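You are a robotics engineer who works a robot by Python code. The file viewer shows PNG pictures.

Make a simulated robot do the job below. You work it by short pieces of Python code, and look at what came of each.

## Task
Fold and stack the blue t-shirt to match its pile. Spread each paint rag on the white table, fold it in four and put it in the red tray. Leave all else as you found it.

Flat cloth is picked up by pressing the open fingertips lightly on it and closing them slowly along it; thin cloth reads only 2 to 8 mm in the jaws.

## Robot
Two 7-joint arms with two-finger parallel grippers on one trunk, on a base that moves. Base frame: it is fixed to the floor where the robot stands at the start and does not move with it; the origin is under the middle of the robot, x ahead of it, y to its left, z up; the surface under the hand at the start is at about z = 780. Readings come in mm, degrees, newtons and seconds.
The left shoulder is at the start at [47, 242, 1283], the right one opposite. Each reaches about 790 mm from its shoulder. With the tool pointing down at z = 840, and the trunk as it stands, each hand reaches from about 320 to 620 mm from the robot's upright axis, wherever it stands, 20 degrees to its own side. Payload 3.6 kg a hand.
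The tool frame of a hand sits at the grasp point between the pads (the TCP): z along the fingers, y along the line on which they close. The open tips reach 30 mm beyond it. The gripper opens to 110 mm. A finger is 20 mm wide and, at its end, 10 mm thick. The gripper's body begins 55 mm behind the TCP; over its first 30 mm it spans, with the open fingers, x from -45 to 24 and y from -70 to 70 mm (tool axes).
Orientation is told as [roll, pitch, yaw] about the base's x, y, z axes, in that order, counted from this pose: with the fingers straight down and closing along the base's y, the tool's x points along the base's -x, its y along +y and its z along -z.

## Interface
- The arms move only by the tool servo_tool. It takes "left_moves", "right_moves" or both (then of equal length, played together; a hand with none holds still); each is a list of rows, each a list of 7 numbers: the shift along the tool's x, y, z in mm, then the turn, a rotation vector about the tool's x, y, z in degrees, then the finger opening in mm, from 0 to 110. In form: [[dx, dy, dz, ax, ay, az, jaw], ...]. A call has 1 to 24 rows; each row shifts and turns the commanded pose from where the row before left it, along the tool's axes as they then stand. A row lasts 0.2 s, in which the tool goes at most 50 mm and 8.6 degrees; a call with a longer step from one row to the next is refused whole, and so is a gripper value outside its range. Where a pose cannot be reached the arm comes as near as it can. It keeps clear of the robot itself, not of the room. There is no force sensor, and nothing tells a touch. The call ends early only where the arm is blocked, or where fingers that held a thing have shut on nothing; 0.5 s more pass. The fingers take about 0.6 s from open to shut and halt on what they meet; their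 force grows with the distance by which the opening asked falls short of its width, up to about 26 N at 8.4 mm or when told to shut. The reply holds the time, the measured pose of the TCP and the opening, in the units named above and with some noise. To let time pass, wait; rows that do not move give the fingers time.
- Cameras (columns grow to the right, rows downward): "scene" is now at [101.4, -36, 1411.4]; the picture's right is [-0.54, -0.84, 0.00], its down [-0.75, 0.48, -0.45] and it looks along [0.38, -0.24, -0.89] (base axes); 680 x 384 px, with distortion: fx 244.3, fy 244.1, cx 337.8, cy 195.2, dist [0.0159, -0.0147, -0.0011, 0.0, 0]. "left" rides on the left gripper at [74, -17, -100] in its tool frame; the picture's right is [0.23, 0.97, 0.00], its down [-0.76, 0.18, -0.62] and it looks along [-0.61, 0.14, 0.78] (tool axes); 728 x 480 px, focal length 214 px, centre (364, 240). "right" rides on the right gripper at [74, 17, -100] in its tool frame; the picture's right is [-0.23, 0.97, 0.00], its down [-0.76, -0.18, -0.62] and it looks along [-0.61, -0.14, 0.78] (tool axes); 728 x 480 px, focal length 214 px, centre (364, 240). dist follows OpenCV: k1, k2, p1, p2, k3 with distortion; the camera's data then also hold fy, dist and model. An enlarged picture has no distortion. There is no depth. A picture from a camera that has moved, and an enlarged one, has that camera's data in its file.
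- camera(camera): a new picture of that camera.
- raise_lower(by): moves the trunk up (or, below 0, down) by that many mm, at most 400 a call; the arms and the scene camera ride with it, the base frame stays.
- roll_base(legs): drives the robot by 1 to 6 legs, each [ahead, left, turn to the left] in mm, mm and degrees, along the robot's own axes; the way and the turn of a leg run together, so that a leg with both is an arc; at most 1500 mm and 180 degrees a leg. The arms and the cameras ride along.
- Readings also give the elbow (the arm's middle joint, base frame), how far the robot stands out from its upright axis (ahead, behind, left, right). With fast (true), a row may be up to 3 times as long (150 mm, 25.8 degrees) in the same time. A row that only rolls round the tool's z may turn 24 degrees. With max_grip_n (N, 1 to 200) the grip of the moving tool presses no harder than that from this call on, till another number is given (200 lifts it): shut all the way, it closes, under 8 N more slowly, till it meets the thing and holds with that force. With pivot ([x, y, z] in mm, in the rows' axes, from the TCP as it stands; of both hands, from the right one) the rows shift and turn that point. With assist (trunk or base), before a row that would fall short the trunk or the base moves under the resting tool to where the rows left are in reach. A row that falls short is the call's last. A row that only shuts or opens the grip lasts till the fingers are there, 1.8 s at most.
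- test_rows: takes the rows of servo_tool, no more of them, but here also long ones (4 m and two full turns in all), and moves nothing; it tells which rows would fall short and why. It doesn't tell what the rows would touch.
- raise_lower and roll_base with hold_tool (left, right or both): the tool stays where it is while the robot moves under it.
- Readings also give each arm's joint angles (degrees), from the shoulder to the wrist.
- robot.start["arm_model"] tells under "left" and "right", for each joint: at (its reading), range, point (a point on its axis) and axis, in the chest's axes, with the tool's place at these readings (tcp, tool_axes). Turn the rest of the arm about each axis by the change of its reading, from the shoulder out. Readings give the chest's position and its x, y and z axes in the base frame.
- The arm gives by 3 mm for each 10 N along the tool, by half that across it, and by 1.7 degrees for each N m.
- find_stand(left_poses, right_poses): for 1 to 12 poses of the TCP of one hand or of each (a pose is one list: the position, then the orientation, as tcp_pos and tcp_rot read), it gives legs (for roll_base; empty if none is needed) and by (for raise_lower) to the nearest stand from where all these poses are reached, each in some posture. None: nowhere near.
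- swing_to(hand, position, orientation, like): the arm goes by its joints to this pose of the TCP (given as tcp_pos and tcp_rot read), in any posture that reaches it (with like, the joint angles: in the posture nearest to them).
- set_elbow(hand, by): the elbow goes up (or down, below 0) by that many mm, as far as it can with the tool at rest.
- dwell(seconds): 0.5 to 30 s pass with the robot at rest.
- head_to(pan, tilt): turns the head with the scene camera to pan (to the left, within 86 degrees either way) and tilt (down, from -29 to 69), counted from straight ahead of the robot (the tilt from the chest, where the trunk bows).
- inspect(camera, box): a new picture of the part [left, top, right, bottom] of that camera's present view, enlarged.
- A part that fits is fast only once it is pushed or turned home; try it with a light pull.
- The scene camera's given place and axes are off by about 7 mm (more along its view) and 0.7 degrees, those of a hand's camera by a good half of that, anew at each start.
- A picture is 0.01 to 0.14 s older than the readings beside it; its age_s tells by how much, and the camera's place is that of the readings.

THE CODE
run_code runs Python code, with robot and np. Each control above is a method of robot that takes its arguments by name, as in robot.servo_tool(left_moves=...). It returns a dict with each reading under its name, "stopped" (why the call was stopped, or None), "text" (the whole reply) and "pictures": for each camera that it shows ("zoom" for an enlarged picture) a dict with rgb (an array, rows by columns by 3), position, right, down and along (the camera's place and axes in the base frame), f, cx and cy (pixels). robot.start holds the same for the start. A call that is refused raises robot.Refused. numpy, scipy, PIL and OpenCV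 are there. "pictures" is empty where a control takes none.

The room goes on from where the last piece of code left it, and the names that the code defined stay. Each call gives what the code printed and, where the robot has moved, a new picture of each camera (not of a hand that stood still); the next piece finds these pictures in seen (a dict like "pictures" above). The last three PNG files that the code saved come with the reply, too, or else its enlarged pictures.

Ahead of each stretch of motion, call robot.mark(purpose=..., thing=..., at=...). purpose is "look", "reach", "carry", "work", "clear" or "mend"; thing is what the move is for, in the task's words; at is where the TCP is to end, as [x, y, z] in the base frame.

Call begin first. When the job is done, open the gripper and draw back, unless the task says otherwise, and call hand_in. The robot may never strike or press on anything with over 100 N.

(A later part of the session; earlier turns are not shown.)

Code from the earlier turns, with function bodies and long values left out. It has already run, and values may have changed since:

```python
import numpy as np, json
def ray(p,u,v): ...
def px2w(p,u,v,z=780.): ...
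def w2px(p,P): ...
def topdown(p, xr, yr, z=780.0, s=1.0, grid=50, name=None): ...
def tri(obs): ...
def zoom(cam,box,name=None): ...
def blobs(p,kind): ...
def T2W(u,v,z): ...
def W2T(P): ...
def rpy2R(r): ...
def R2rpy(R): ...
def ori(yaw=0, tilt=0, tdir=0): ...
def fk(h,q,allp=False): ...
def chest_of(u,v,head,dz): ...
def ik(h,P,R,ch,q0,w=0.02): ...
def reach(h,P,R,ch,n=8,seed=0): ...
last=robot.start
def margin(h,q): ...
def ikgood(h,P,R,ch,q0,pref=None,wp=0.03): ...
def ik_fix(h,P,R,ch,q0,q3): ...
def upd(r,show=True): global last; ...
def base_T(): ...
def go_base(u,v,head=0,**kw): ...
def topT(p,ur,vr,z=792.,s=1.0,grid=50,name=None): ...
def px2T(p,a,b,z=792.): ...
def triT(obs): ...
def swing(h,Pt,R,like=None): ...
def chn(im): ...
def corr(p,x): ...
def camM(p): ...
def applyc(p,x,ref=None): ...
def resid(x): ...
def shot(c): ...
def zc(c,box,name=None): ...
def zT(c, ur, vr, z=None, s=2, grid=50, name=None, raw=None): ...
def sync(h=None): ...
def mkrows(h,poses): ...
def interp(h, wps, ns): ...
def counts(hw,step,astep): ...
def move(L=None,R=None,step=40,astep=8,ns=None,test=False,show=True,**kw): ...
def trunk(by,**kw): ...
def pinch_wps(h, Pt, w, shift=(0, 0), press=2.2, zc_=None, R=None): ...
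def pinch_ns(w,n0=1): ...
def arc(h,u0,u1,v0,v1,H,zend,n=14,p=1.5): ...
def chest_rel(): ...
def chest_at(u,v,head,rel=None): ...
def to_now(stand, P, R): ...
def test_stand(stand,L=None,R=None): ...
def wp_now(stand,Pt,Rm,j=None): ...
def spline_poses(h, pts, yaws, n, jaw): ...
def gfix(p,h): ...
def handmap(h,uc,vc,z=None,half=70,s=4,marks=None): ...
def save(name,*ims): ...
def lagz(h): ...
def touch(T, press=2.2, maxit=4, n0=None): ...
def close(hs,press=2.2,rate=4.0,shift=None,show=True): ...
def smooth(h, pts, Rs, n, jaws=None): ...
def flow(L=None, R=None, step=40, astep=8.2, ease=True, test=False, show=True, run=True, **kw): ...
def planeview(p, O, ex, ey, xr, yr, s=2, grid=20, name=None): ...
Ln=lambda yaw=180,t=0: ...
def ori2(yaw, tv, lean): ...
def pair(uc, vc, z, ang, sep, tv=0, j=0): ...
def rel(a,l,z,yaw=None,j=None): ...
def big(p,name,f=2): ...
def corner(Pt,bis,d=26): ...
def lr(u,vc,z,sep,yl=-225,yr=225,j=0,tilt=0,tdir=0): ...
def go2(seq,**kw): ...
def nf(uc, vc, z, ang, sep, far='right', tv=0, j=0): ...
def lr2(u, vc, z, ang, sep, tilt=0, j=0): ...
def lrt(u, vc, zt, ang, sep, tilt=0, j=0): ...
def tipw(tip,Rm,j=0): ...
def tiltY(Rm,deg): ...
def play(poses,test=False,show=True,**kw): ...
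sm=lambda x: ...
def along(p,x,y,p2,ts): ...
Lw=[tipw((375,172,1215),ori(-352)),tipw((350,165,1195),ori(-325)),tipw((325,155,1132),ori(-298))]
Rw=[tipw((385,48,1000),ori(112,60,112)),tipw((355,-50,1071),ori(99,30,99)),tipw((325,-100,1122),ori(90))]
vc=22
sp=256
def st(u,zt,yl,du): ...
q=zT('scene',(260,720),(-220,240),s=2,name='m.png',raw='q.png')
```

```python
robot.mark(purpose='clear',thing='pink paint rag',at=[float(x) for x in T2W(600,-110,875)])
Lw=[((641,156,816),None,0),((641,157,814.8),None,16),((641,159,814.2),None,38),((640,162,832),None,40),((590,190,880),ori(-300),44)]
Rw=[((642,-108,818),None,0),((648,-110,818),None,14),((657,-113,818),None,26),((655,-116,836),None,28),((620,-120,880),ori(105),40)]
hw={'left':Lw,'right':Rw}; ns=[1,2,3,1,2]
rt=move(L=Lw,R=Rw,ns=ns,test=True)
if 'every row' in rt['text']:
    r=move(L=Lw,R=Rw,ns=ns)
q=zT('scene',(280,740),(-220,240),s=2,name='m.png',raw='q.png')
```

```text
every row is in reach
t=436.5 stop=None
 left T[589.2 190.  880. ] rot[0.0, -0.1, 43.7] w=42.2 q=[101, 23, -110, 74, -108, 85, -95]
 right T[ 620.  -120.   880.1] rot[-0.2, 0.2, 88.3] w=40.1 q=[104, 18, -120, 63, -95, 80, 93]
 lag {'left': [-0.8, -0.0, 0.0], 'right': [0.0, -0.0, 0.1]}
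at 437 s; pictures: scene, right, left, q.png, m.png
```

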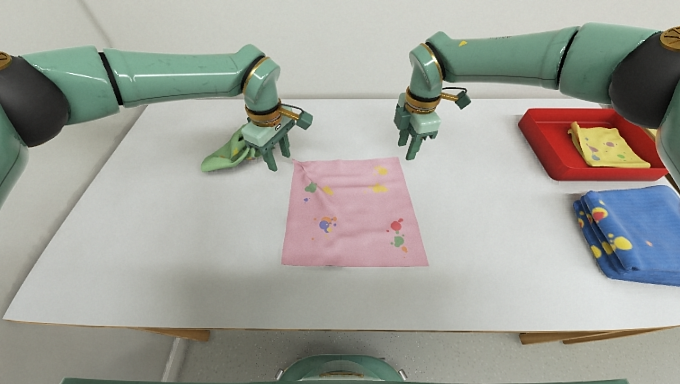

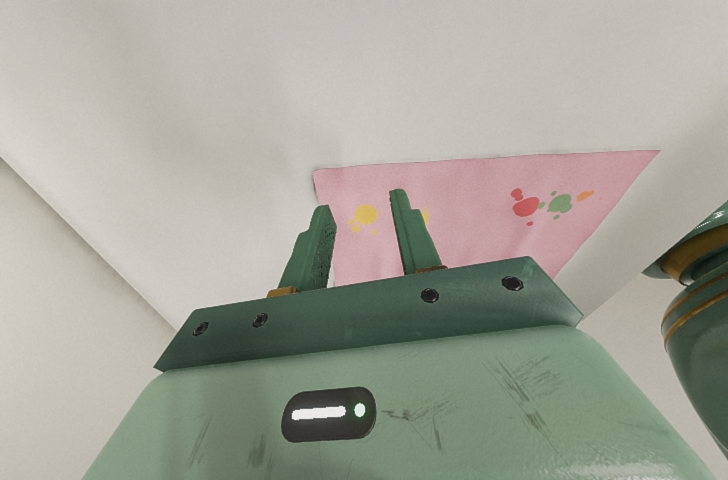

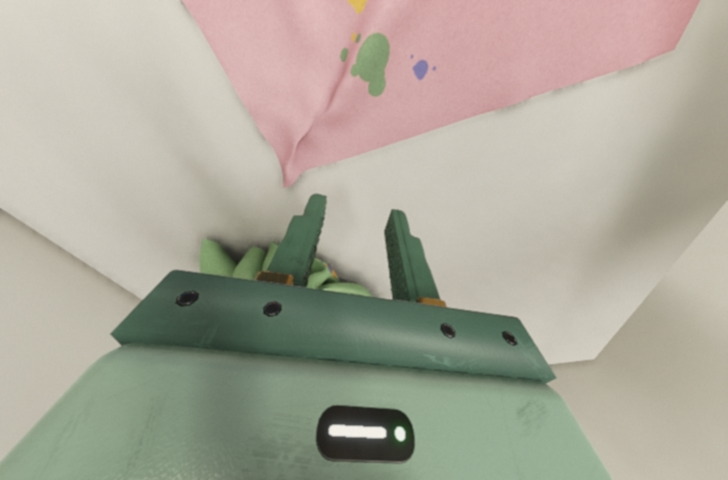

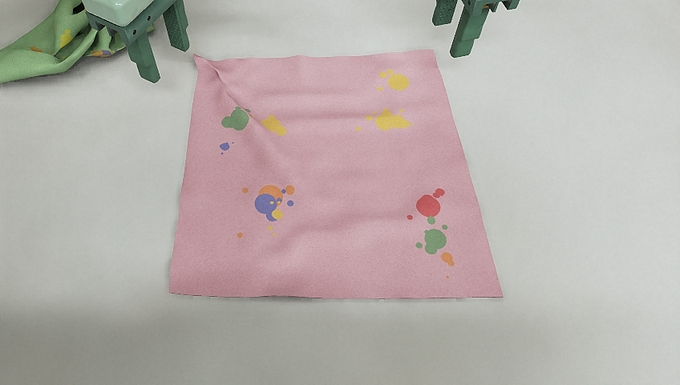

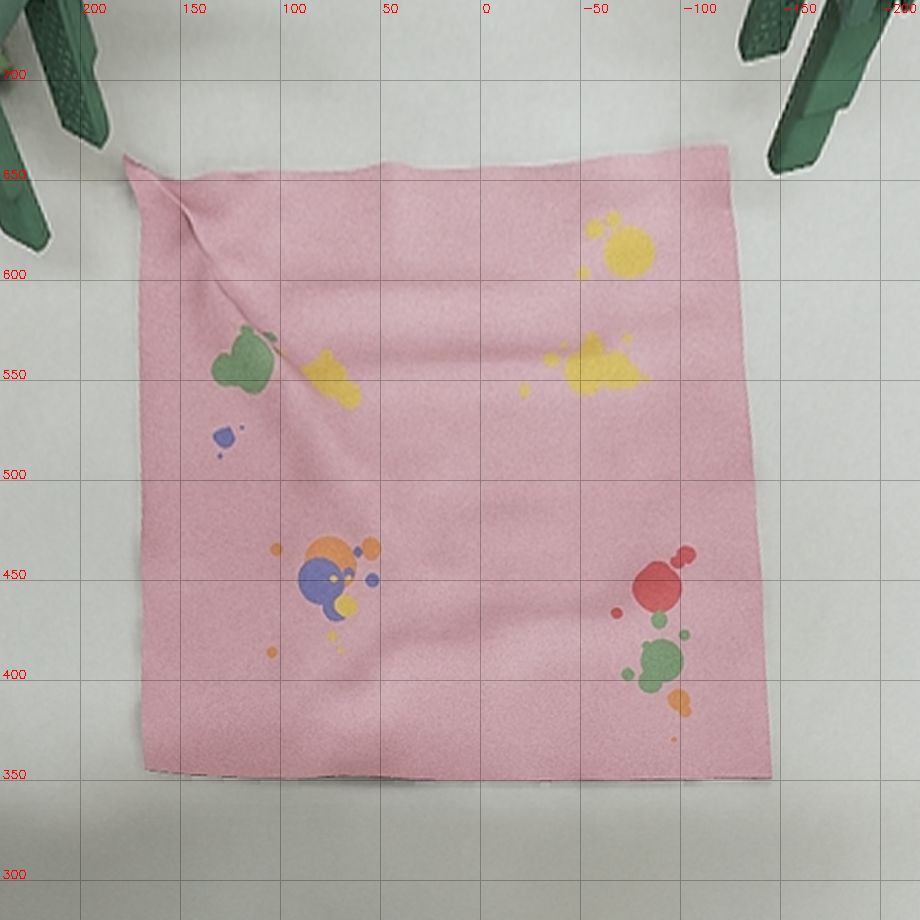

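```python
robot.mark(purpose='work',thing='pink paint rag',at=[float(x) for x in T2W(616,138,814)])
Rs=ori(-322)
r=move(L=[((612,146,842),Rs,30),((616,138,826),Rs,30),((616,138,812.3),Rs,30),((616,139,812.3),Rs,48),((616,139,822),Rs,48),((575,175,880),ori(-300),52)],ns=[3,1,2,4,1,3])
q=zT('scene',(280,740),(-220,240),s=2,name='m.png',raw='q.png')
```

```text
t=440.0 stop=None
 left T[574.2 174.6 879.8] rot[-0.3, -0.1, 43.4] w=50.5 q=[101, 23, -110, 78, -109, 84, -90]
 right T[ 619.4 -120.   879.3] rot[0.0, 0.2, 88.2] w=40.1 q=[104, 18, -120, 63, -95, 80, 93]
 lag {'left': [-0.8, -0.4, -0.2]}
at 440 s; pictures: scene, left, q.png, m.png
```

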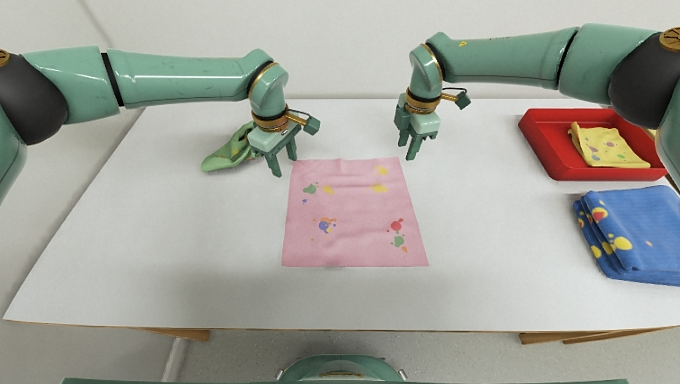

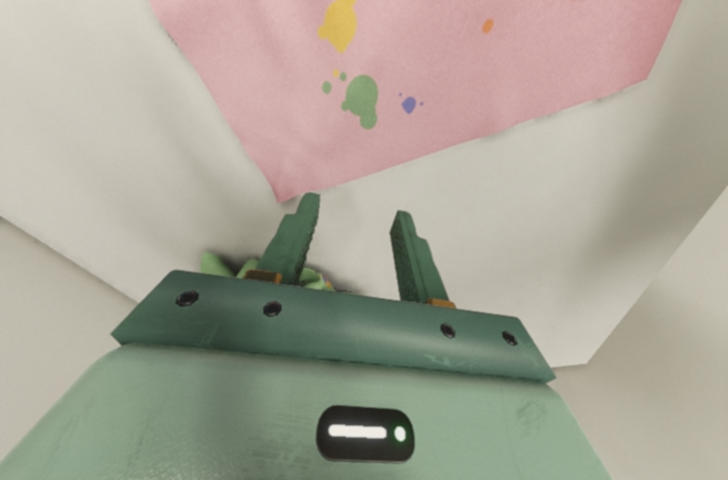

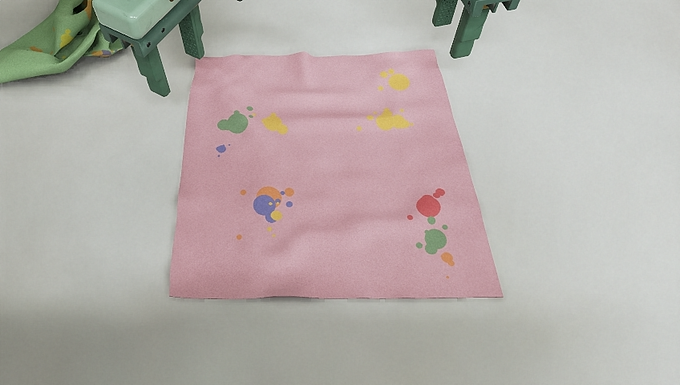

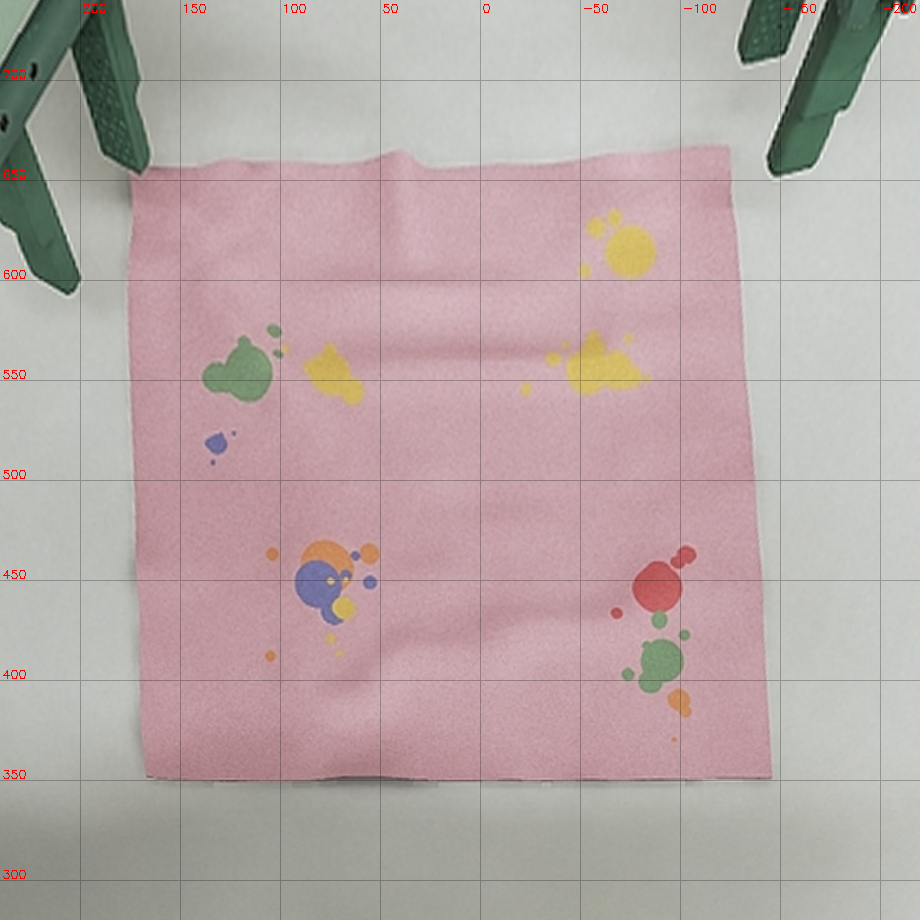

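```python
stand=(18,38,12)
pN=np.array([365,3.]); pF=np.array([643,22.]); d=pF-pN; ang=np.degrees(np.arctan2(d[1],d[0])); sep=np.linalg.norm(d); uc,vc=(pN+pF)/2; print(ang,sep,uc,vc)
g=nf(uc,vc,811,ang,sep,j=56)
seq=[nf(uc,vc,870,ang,sep),g,nf(474,0,962,2,sep+3),nf(474,75,890,0,sep+3),nf(474,142,820,0,sep+3),nf(474,178,820,0,sep+3)]
test_stand(stand,L=[(w[0][0],w[0][1]) for w in seq],R=[(w[1][0],w[1][1]) for w in seq])
robot.mark(purpose='reach',thing='pink paint rag',at=[float(x) for x in T2W(*g[1][0])])
pre=nf(uc,vc,868,ang,sep,j=56)
print(wp_now(stand,*pre[0])[0],wp_now(stand,*pre[1])[0])
Lw=[((450,130,885),ori(-245),54),wp_now(stand,*pre[0])]; Rw=[((618,-130,878),ori(140),48),wp_now(stand,*pre[1])]
r=flow(L=Lw,R=Rw,test=True,show=False)
if r:
    go_base(*stand); sync()
    mL=handmap('left',*pN,marks=[pN]); mR=handmap('right',*pF,marks=[pF]); save('h.png',mL,mR)
```

```text
3.9098184683982016 278.6485241303101 504.0 12.5
right hand would fall short: row 6 (row 6: the arm is stretched; short by 8.0 mm and 0.0 degrees; the last pose is in reach with the trunk moved by -100.0 mm; with assist the robot looks for a place from which the rows are in reach)
(np.float64(340.31472562497333), np.float64(-61.50343976188491), np.float64(870.8)) (np.float64(616.3252846857159), np.float64(-99.75486178743061), np.float64(868.0))
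every row is in reach
t=445.4 stop=None
 left T[3.635e+02 5.000e-01 8.712e+02] rot[-0.1, -0.2, 166.9] w=56.6 q=[85, -6, -96, 98, -139, 106, 63]
 right T[642.   18.6 867.5] rot[0.1, 0.0, 166.9] w=55.1 q=[103, 15, -120, 62, -95, 78, 28]
base [17.5 33.8 11.7] [700.0, 330.0, 300.0, 380.0]
at 445 s; pictures: scene, right, left, h.png
```

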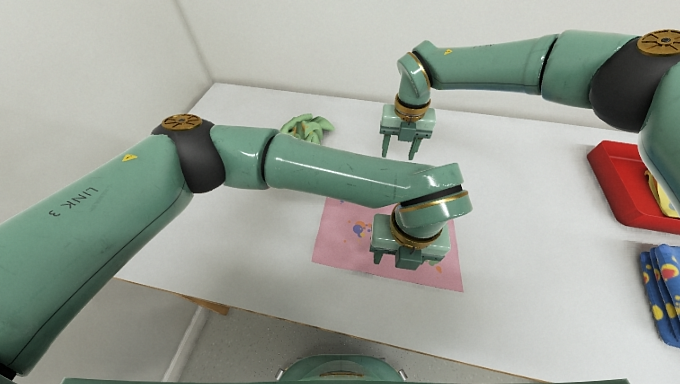

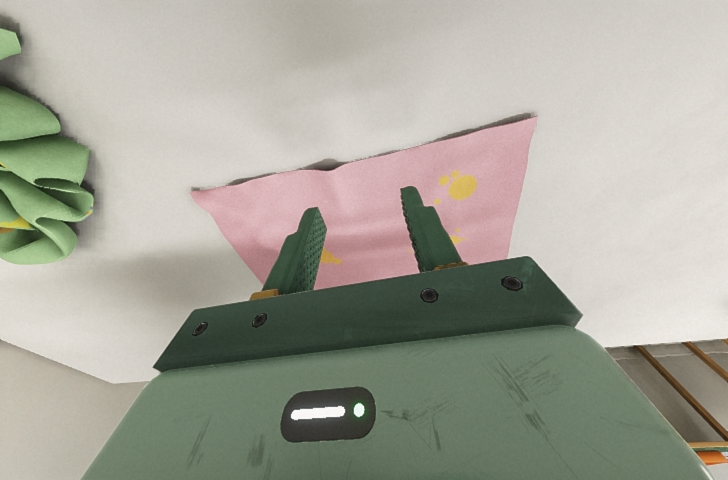

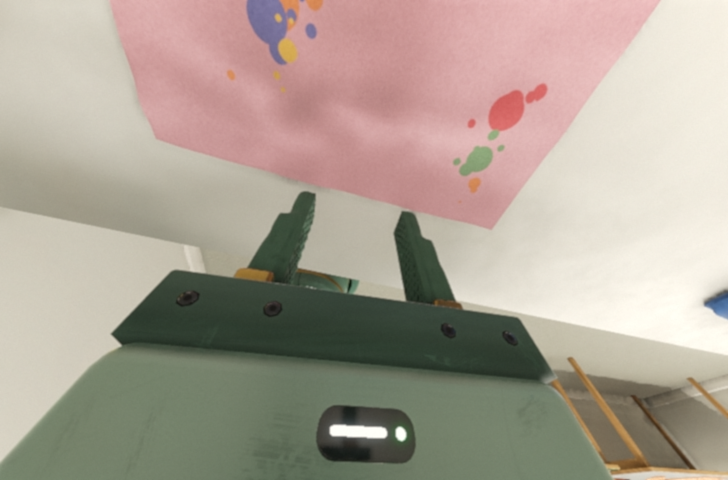

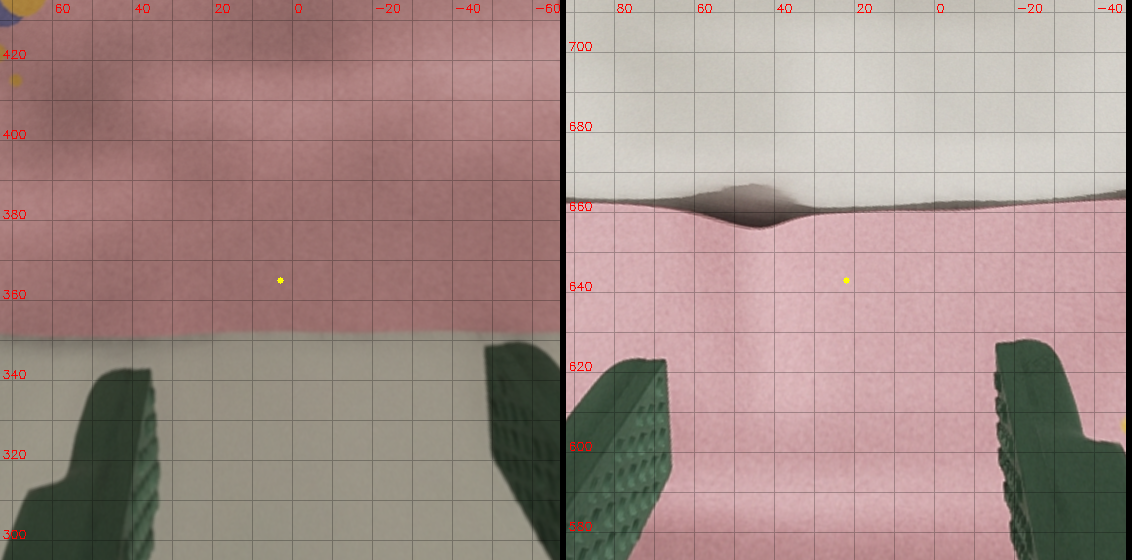

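```python
a=gfix(shot('left'),'left'); b=gfix(shot('right'),'right')
NL=px2T(a,156,138,784);NR=px2T(a,491,229,784);FL=px2T(b,190,192,785);FR=px2T(b,537,116,786)
print(NL,NR,FL,FR,(NL+NR)/2,(FL+FR)/2)
vN=(NL[1]+NR[1])/2-7.5; vF=FR[1]+155-7.5; print(vN,vF)
assert abs(vN-3)<6 and abs(vF-22)<7
Ra=ori(182)
z=touch({'left':(366,vN,813.8,Ra,56),'right':(646,vF,811,tiltY(Ra,-0.4),56)},press=3.2)
r=close(['left','right'],press=3.2)
a=zc('left',[270,120,470,270]); b=zc('right',[260,120,460,270]); save('h.png',a['rgb'],b['rgb'])
```

```text
[354.2 163.9 784. ] [ 354.2 -146.2  784. ] [661.5 177.4 785. ] [ 668.9 -122.1  786. ] [354.2    8.85 784.  ] [665.2   27.65 785.5 ]
1.3500000000000085 25.400000000000006
z {'left': 813.6, 'right': 810.7} lag {'left': np.float64(3.4), 'right': np.float64(3.3)}
t=458.1 stop=None
 left T[365.1   1.1 813.8] rot[0.3, 0.2, 165.4] w=2.7 q=[79, -6, -101, 93, -142, 100, 62]
 right T[646.   26.  810.9] rot[0.4, 0.3, 165.6] w=2.7 q=[95, 11, -120, 52, -95, 75, 27]
 lag {'left': [-0.9, -0.2, 2.5], 'right': [0.0, 0.6, 2.5]}
at 458 s; pictures: scene, right, left, h.png
```

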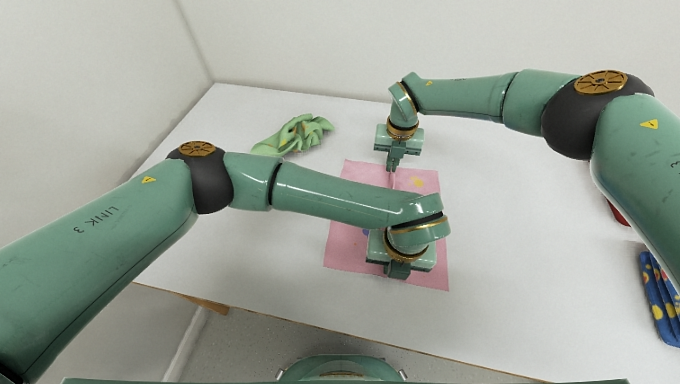

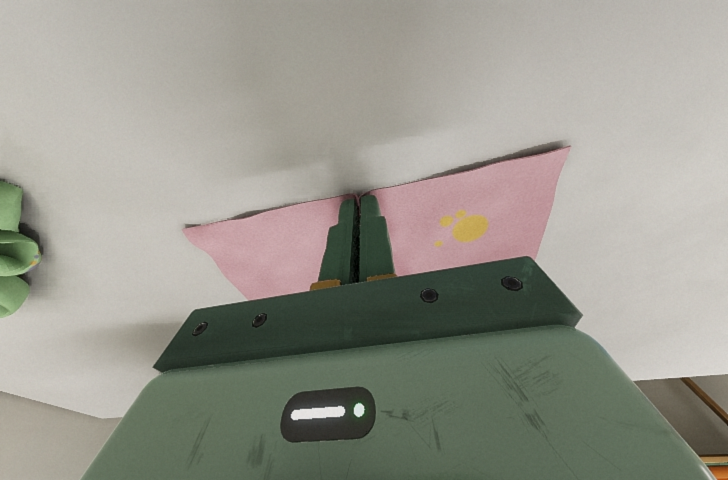

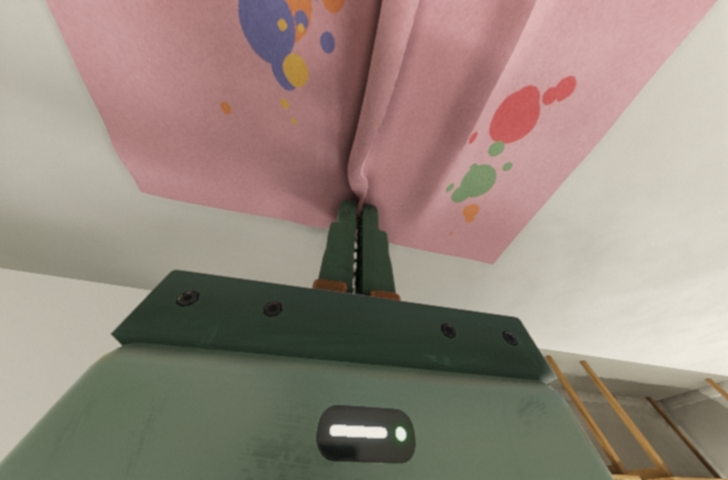

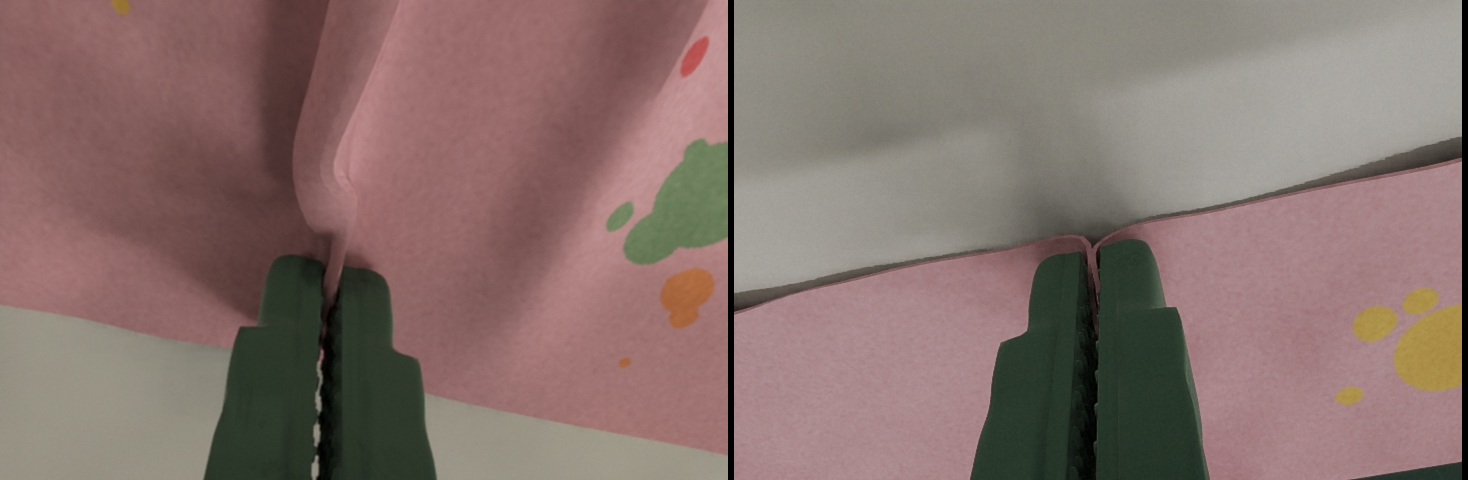

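```python
a=gfix(shot('left'),'left'); b=gfix(shot('right'),'right')
NL=px2T(a,141,190,784);NR=px2T(a,492,263,784);FL=px2T(b,182,229,785);FR=px2T(b,571,146,786)
pl=W2T(last['left_tcp_pos']); pr=W2T(last['right_tcp_pos'])
print([round(float(np.linalg.norm((x-p)[:2])),1) for x,p in ((NL,pl),(NR,pl),(FL,pr),(FR,pr))], np.linalg.norm((pl-pr)[:2]))
robot.mark(purpose='work',thing='pink paint rag',at=[float(x) for x in T2W(612,132,820)])
sep=286
seqA=[nf(504,12,850,5,283),nf(488,0,925,3,sep),nf(470,-8,962,0,sep)]
seqB=[nf(470,62,890,0,sep),nf(470,116,835,0,sep),nf(470,132,821,0,sep)]
print(robot.test_rows(left_moves=mkrows('left',[(T2W(*w[0][0]),w[0][1],0) for w in seqA+seqB+[nf(470,164,820,0,sep)]]),right_moves=mkrows('right',[(T2W(*w[1][0]),w[1][1],0) for w in seqA+seqB+[nf(470,164,820,0,sep)]]))['text'])
r=go2(seqA,step=30,show=False)
robot.dwell(seconds=0.6)
r=go2(seqB,step=26)
q=zT('scene',(280,680),(-80,240),s=2,name='m.png',raw='q.png')
```

```text
[135.8, 119.6, 131.3, 128.3] 282.0158860773627
every row is in reach
t=463.5 stop=None
 left T[326.9 132.5 823.6] rot[0.0, 0.3, 163.8] w=2.7 q=[82, 18, -103, 120, -146, 100, 63]
 right T[612.  132.2 820.6] rot[0.0, 0.0, 163.5] w=2.7 q=[93, -4, -118, 41, -96, 80, 33]
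 lag {'left': [-0.1, 0.5, -0.2], 'right': [-1.0, 0.2, -0.4]}
at 464 s; pictures: scene, right, left, q.png, m.png
```

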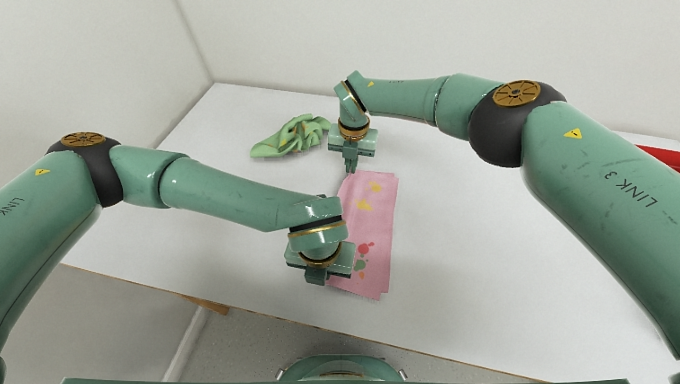

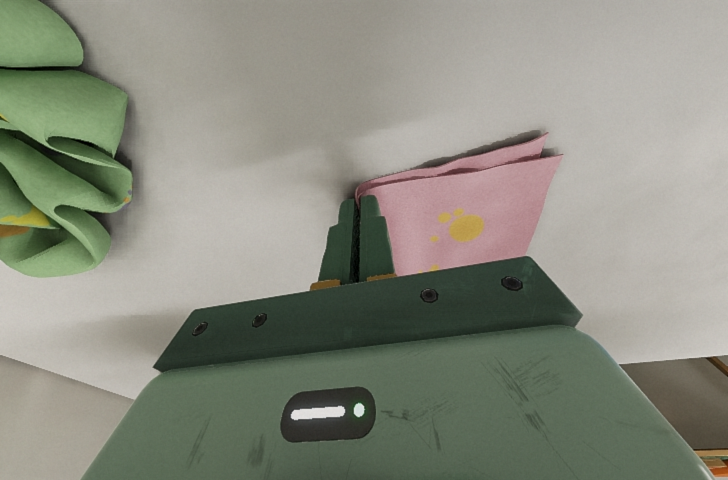

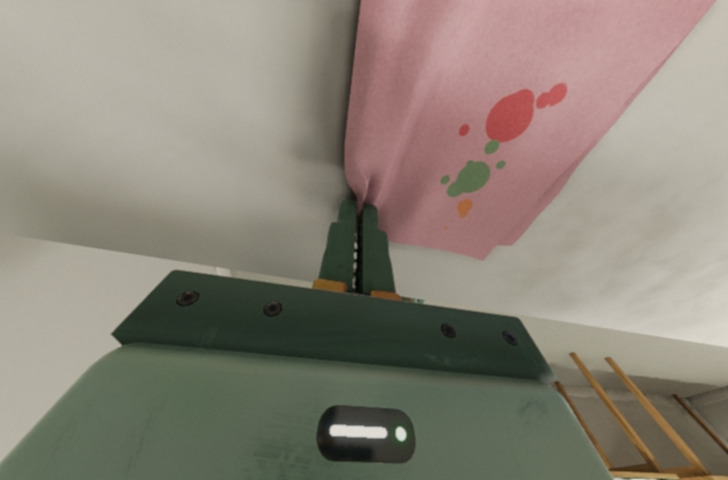

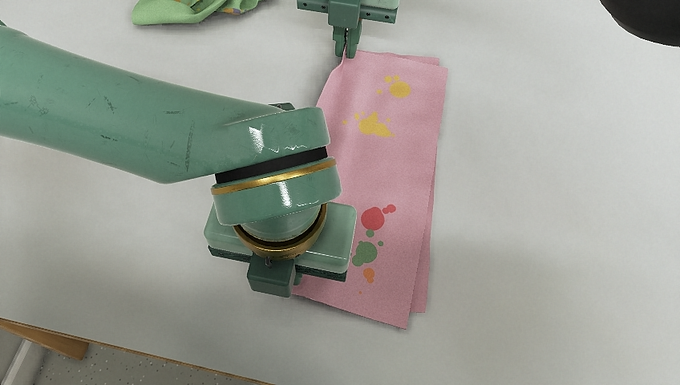

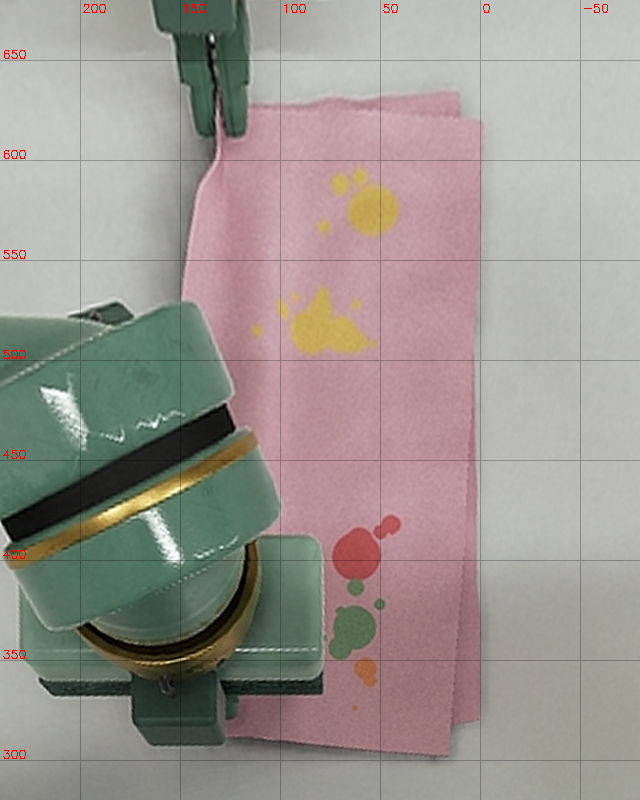

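```python
robot.mark(purpose='clear',thing='pink paint rag',at=[float(x) for x in T2W(590,105,878)])
R0_=ori(180)
Lw=[((328,131,821),R0_,0),((328,141,821),R0_,24),((328,163,822),R0_,26),((330,167,845),R0_,30),((345,190,885),ori(-165),44)]
Rw=[((612,141,819),R0_,0),((611,151,819),R0_,24),((608,168,820),R0_,26),((605,166,843),R0_,30),((592,100,885),ori(160),44)]
ns=[2,3,2,1,3]
rt=move(L=Lw,R=Rw,ns=ns,test=True)
if 'every row' in rt['text']: r=move(L=Lw,R=Rw,ns=ns)
q=zT('scene',(280,680),(-80,240),s=2,name='m.png',raw='q.png')
```

```text
every row is in reach
t=466.3 stop=None
 left T[344.8 190.3 884.4] rot[0.1, 0.1, 178.5] w=43.7 q=[87, 30, -96, 127, -139, 105, 68]
 right T[591.6 100.  884.8] rot[-0.1, 0.1, 143.7] w=44.1 q=[104, 8, -117, 66, -98, 81, 63]
 lag {'left': [-0.2, 0.3, -0.6], 'right': [-0.4, 0.0, -0.2]}
at 466 s; pictures: scene, right, left, q.png, m.png
```

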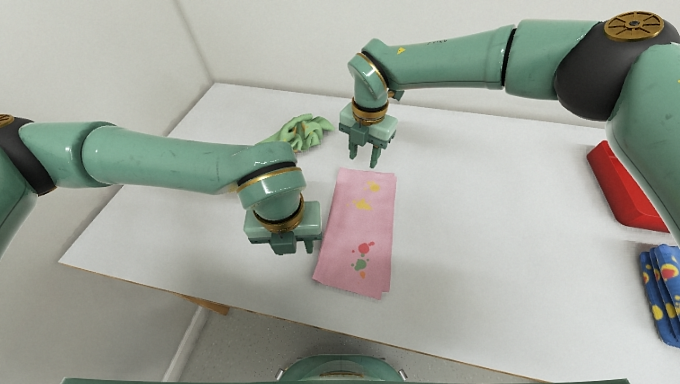

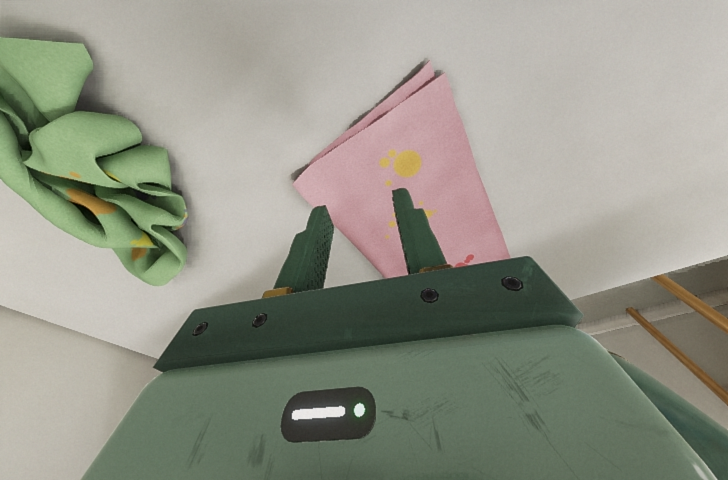

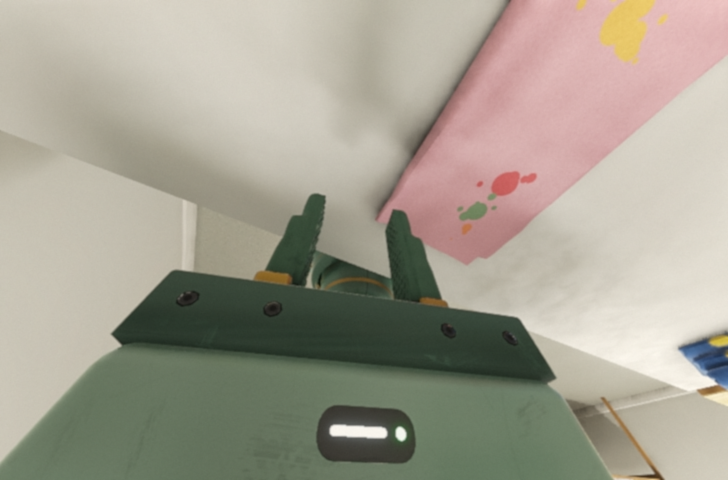

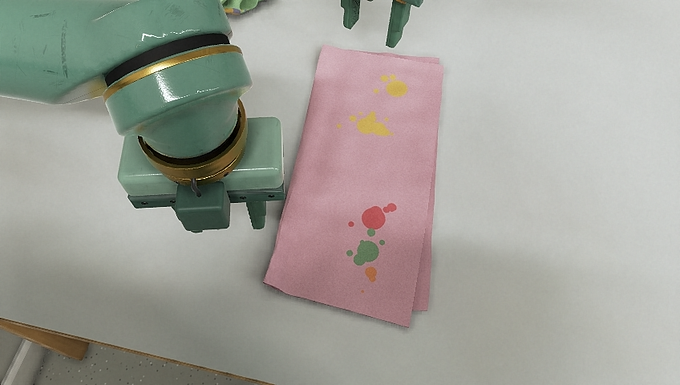

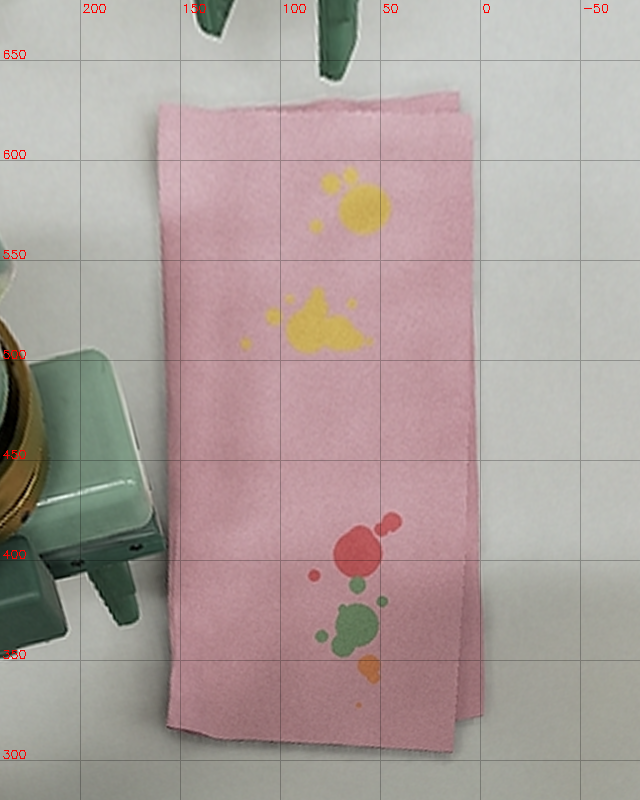

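```python
pre=lr2(482,85,866,0,118,j=56)
Lw=[((425,176,882),ori(-122),52),pre[0]]
Rw=[((540,32,880),ori(116),52),pre[1]]
robot.mark(purpose='reach',thing='pink paint rag',at=[float(x) for x in T2W(482,26,812)])
r=flow(L=Lw,R=Rw,test=True)
a=gfix(zT('left',(300,660),(-20,200),z=788,s=1,grid=0),'left'); b=gfix(zT('right',(300,660),(-20,200),z=785,s=1,grid=0),'right')
save('h.png',topT(a,(290,660),(-20,200),788,2.5,20),topT(b,(290,660),(-20,200),785,2.5,20))
```

```text
every row is in reach
t=469.1 stop=None
 left T[482.2 144.6 868.7] rot[0.1, -0.1, -106.4] w=56.6 q=[82, 13, -85, 90, -143, 110, 119]
 right T[481.7  25.6 866.5] rot[-0.1, -0.1, 73.5] w=54.9 q=[106, 26, -118, 106, -113, 76, 160]
 lag {'left': [0.2, 0.6, -0.1], 'right': [-0.3, -0.4, 0.5]}
at 469 s; pictures: scene, right, left, h.png
```

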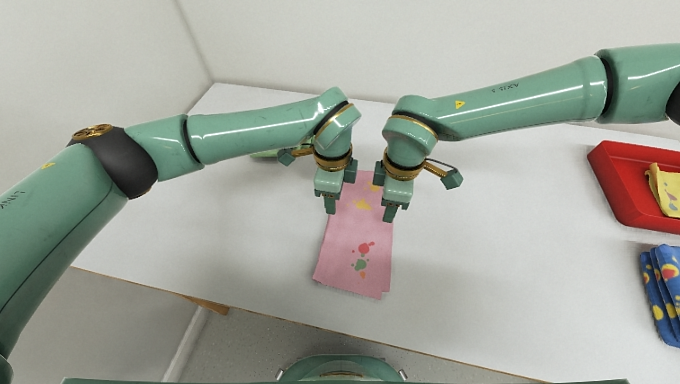

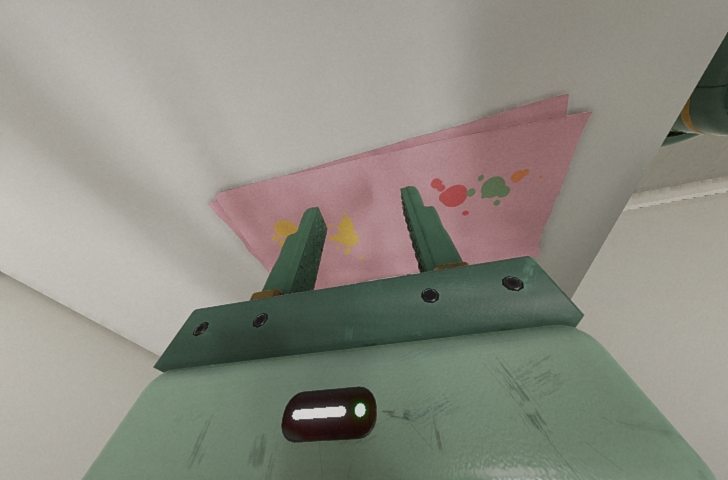

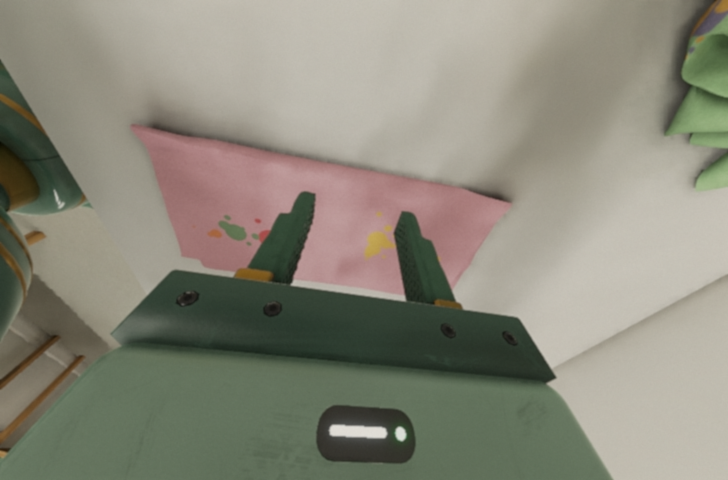

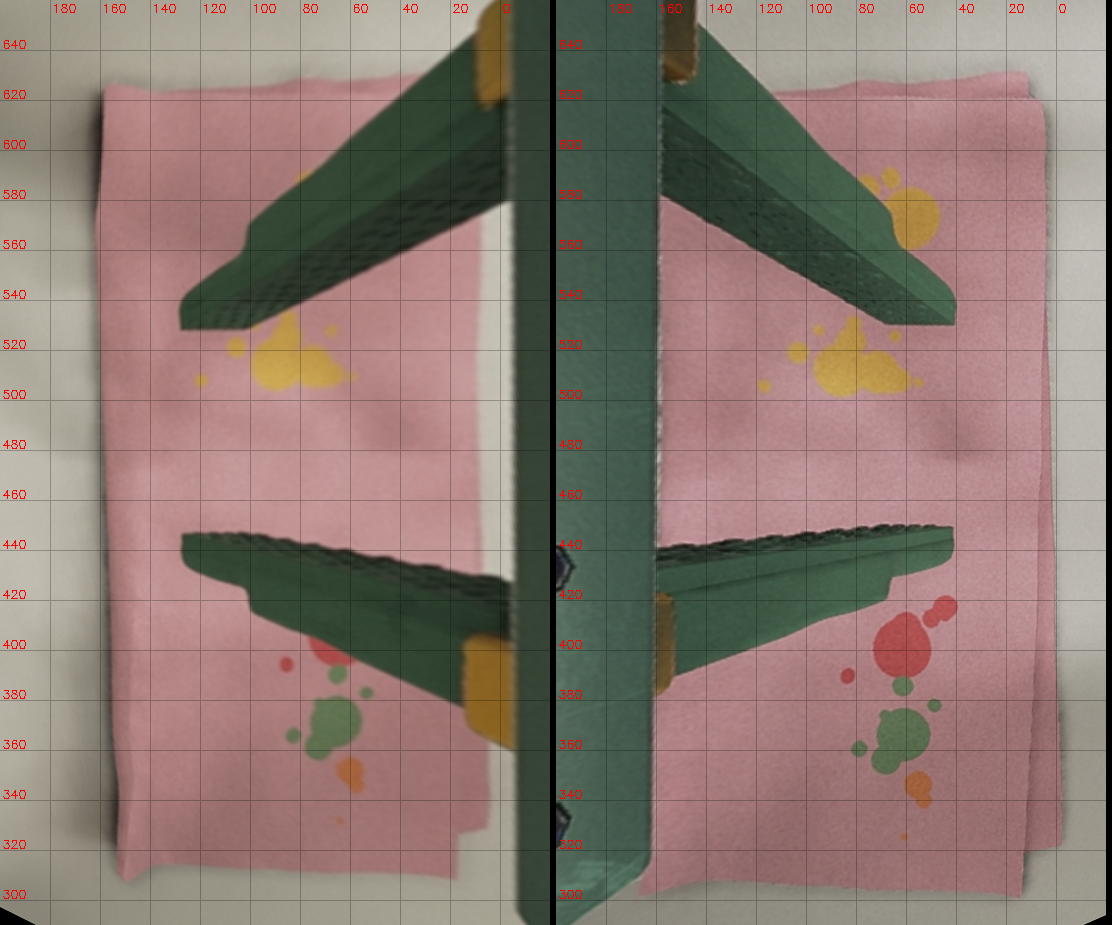

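```python
z=touch({'left':(480,145,814.3,ori(-89),56),'right':(481,27,811.7,tiltY(ori(91),-0.4),56)},press=2.7)
r=close(['left','right'],press=2.9)
a=zc('left',[270,120,470,270]); b=zc('right',[260,120,460,270]); save('h.png',a['rgb'],b['rgb'])
```

```text
z {'left': 814.7, 'right': 811.2} lag {'left': np.float64(3.5), 'right': np.float64(2.6)}
t=481.0 stop=None
 left T[480.  144.6 814.6] rot[0.3, 0.0, -105.3] w=4.2 q=[76, 12, -87, 86, -146, 104, 121]
 right T[480.6  26.7 811.2] rot[0.1, -0.2, 74.6] w=9.9 q=[99, 24, -119, 101, -117, 72, 160]
 lag {'left': [0.0, -0.4, 1.9], 'right': [-0.4, -0.3, 2.0]}
at 481 s; pictures: scene, right, left, h.png
```

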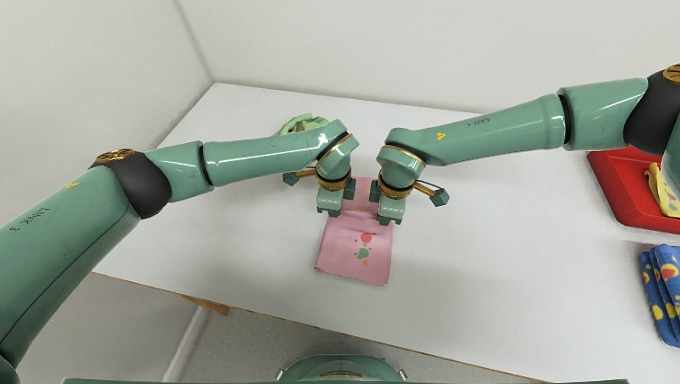

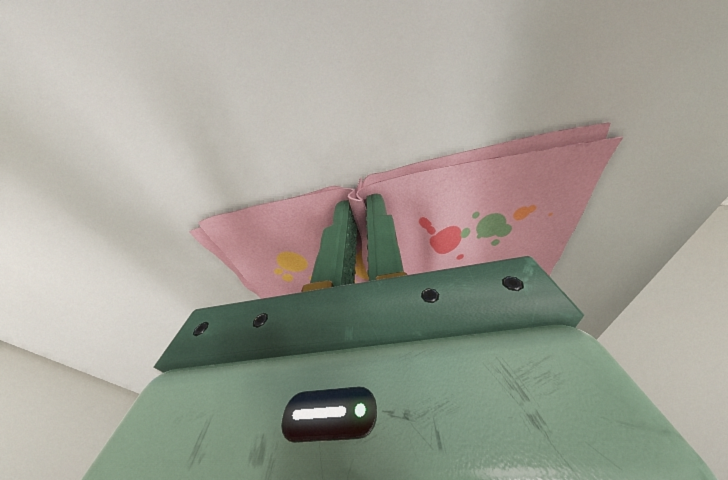

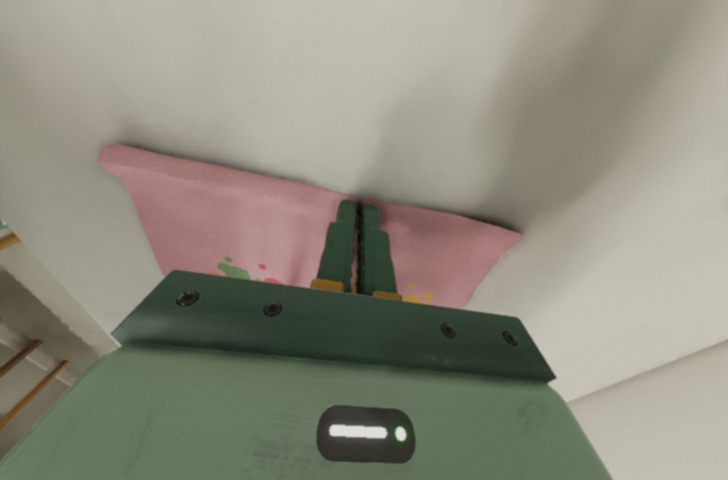

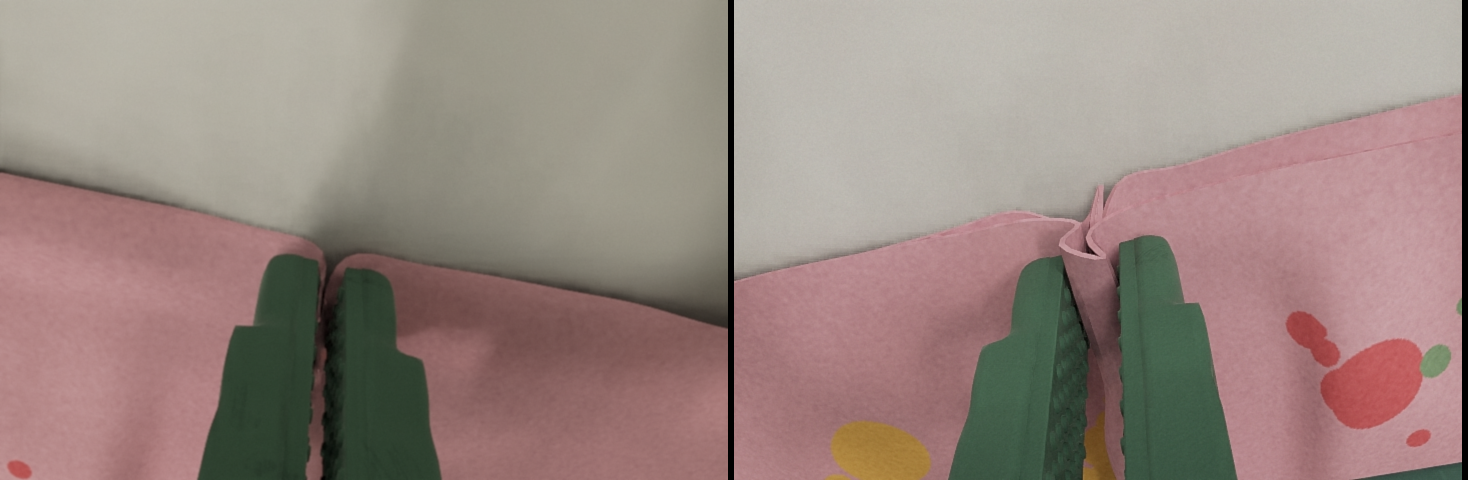

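```python
robot.mark(purpose='work',thing='pink paint rag',at=[float(x) for x in T2W(481,27,995)])
sep=119
r=go2([lr2(480.5,86,850,0.5,118),lr2(481,86,995,0,sep)],step=30)
a=zc('left',[270,80,470,230]); b=zc('right',[260,80,460,230]); save('h.png',a['rgb'],b['rgb'])
q=zc('scene',[290,130,450,260],'q.png')
```

```text
t=483.1 stop=None
 left T[481.  145.6 997.6] rot[-0.1, -0.1, -106.4] w=4.0 q=[96, 14, -81, 93, -135, 122, 116]
 right T[480.7  26.  995.1] rot[0.0, 0.0, 73.4] w=9.7 q=[121, 28, -111, 109, -102, 89, 151]
 lag {'left': [-0.0, 0.1, -0.2], 'right': [-0.3, -0.5, 0.1]}
at 484 s; pictures: scene, right, left, h.png, q.png
```

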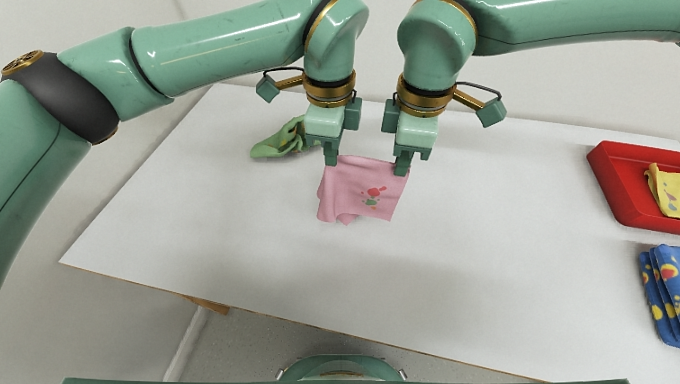

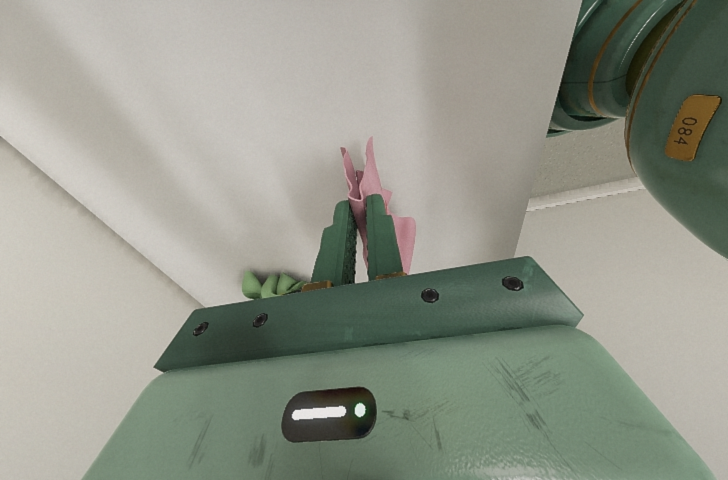

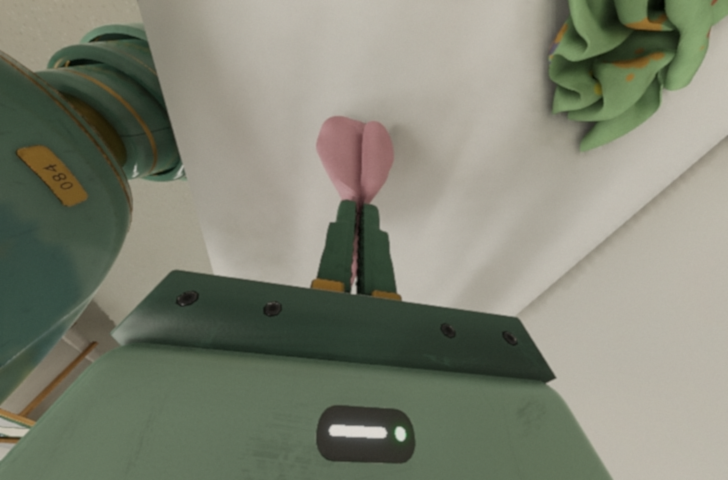

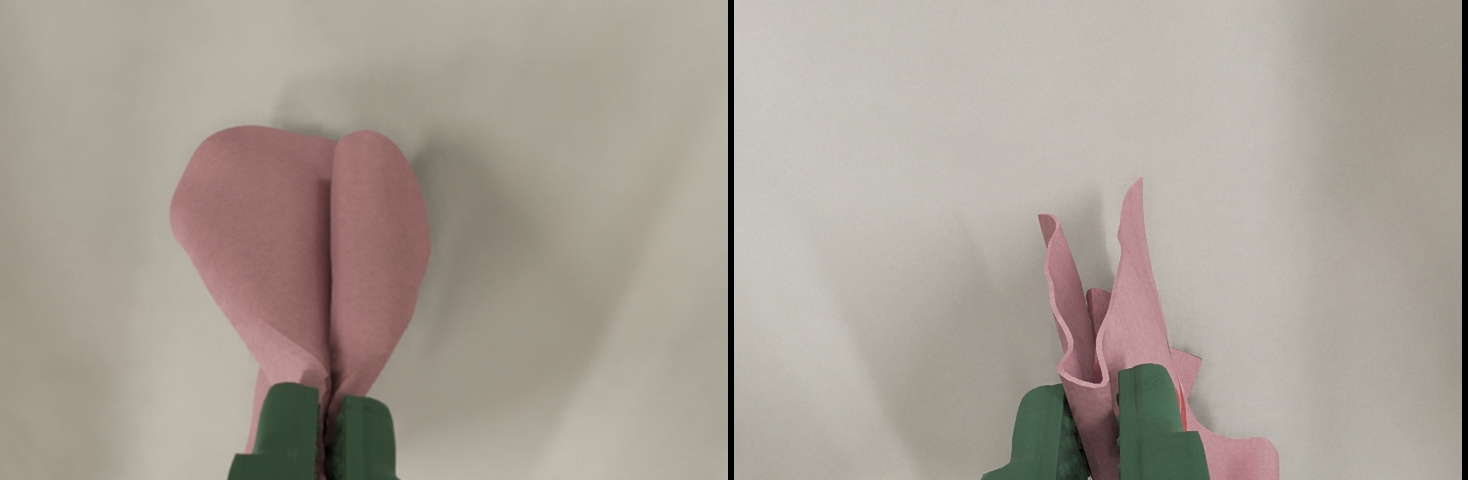

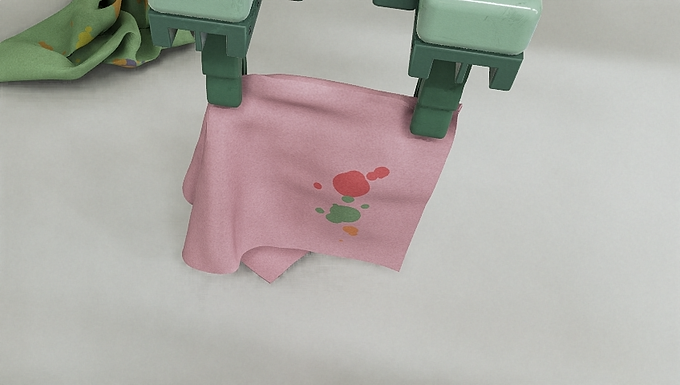

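```python
b=zc('right',[325,130,425,230]); q=zc('scene',[305,145,420,235])
big(b,'b.png',2); big(q,'q.png',2)
```

```text
at 484 s; pictures: b.png, q.png
```

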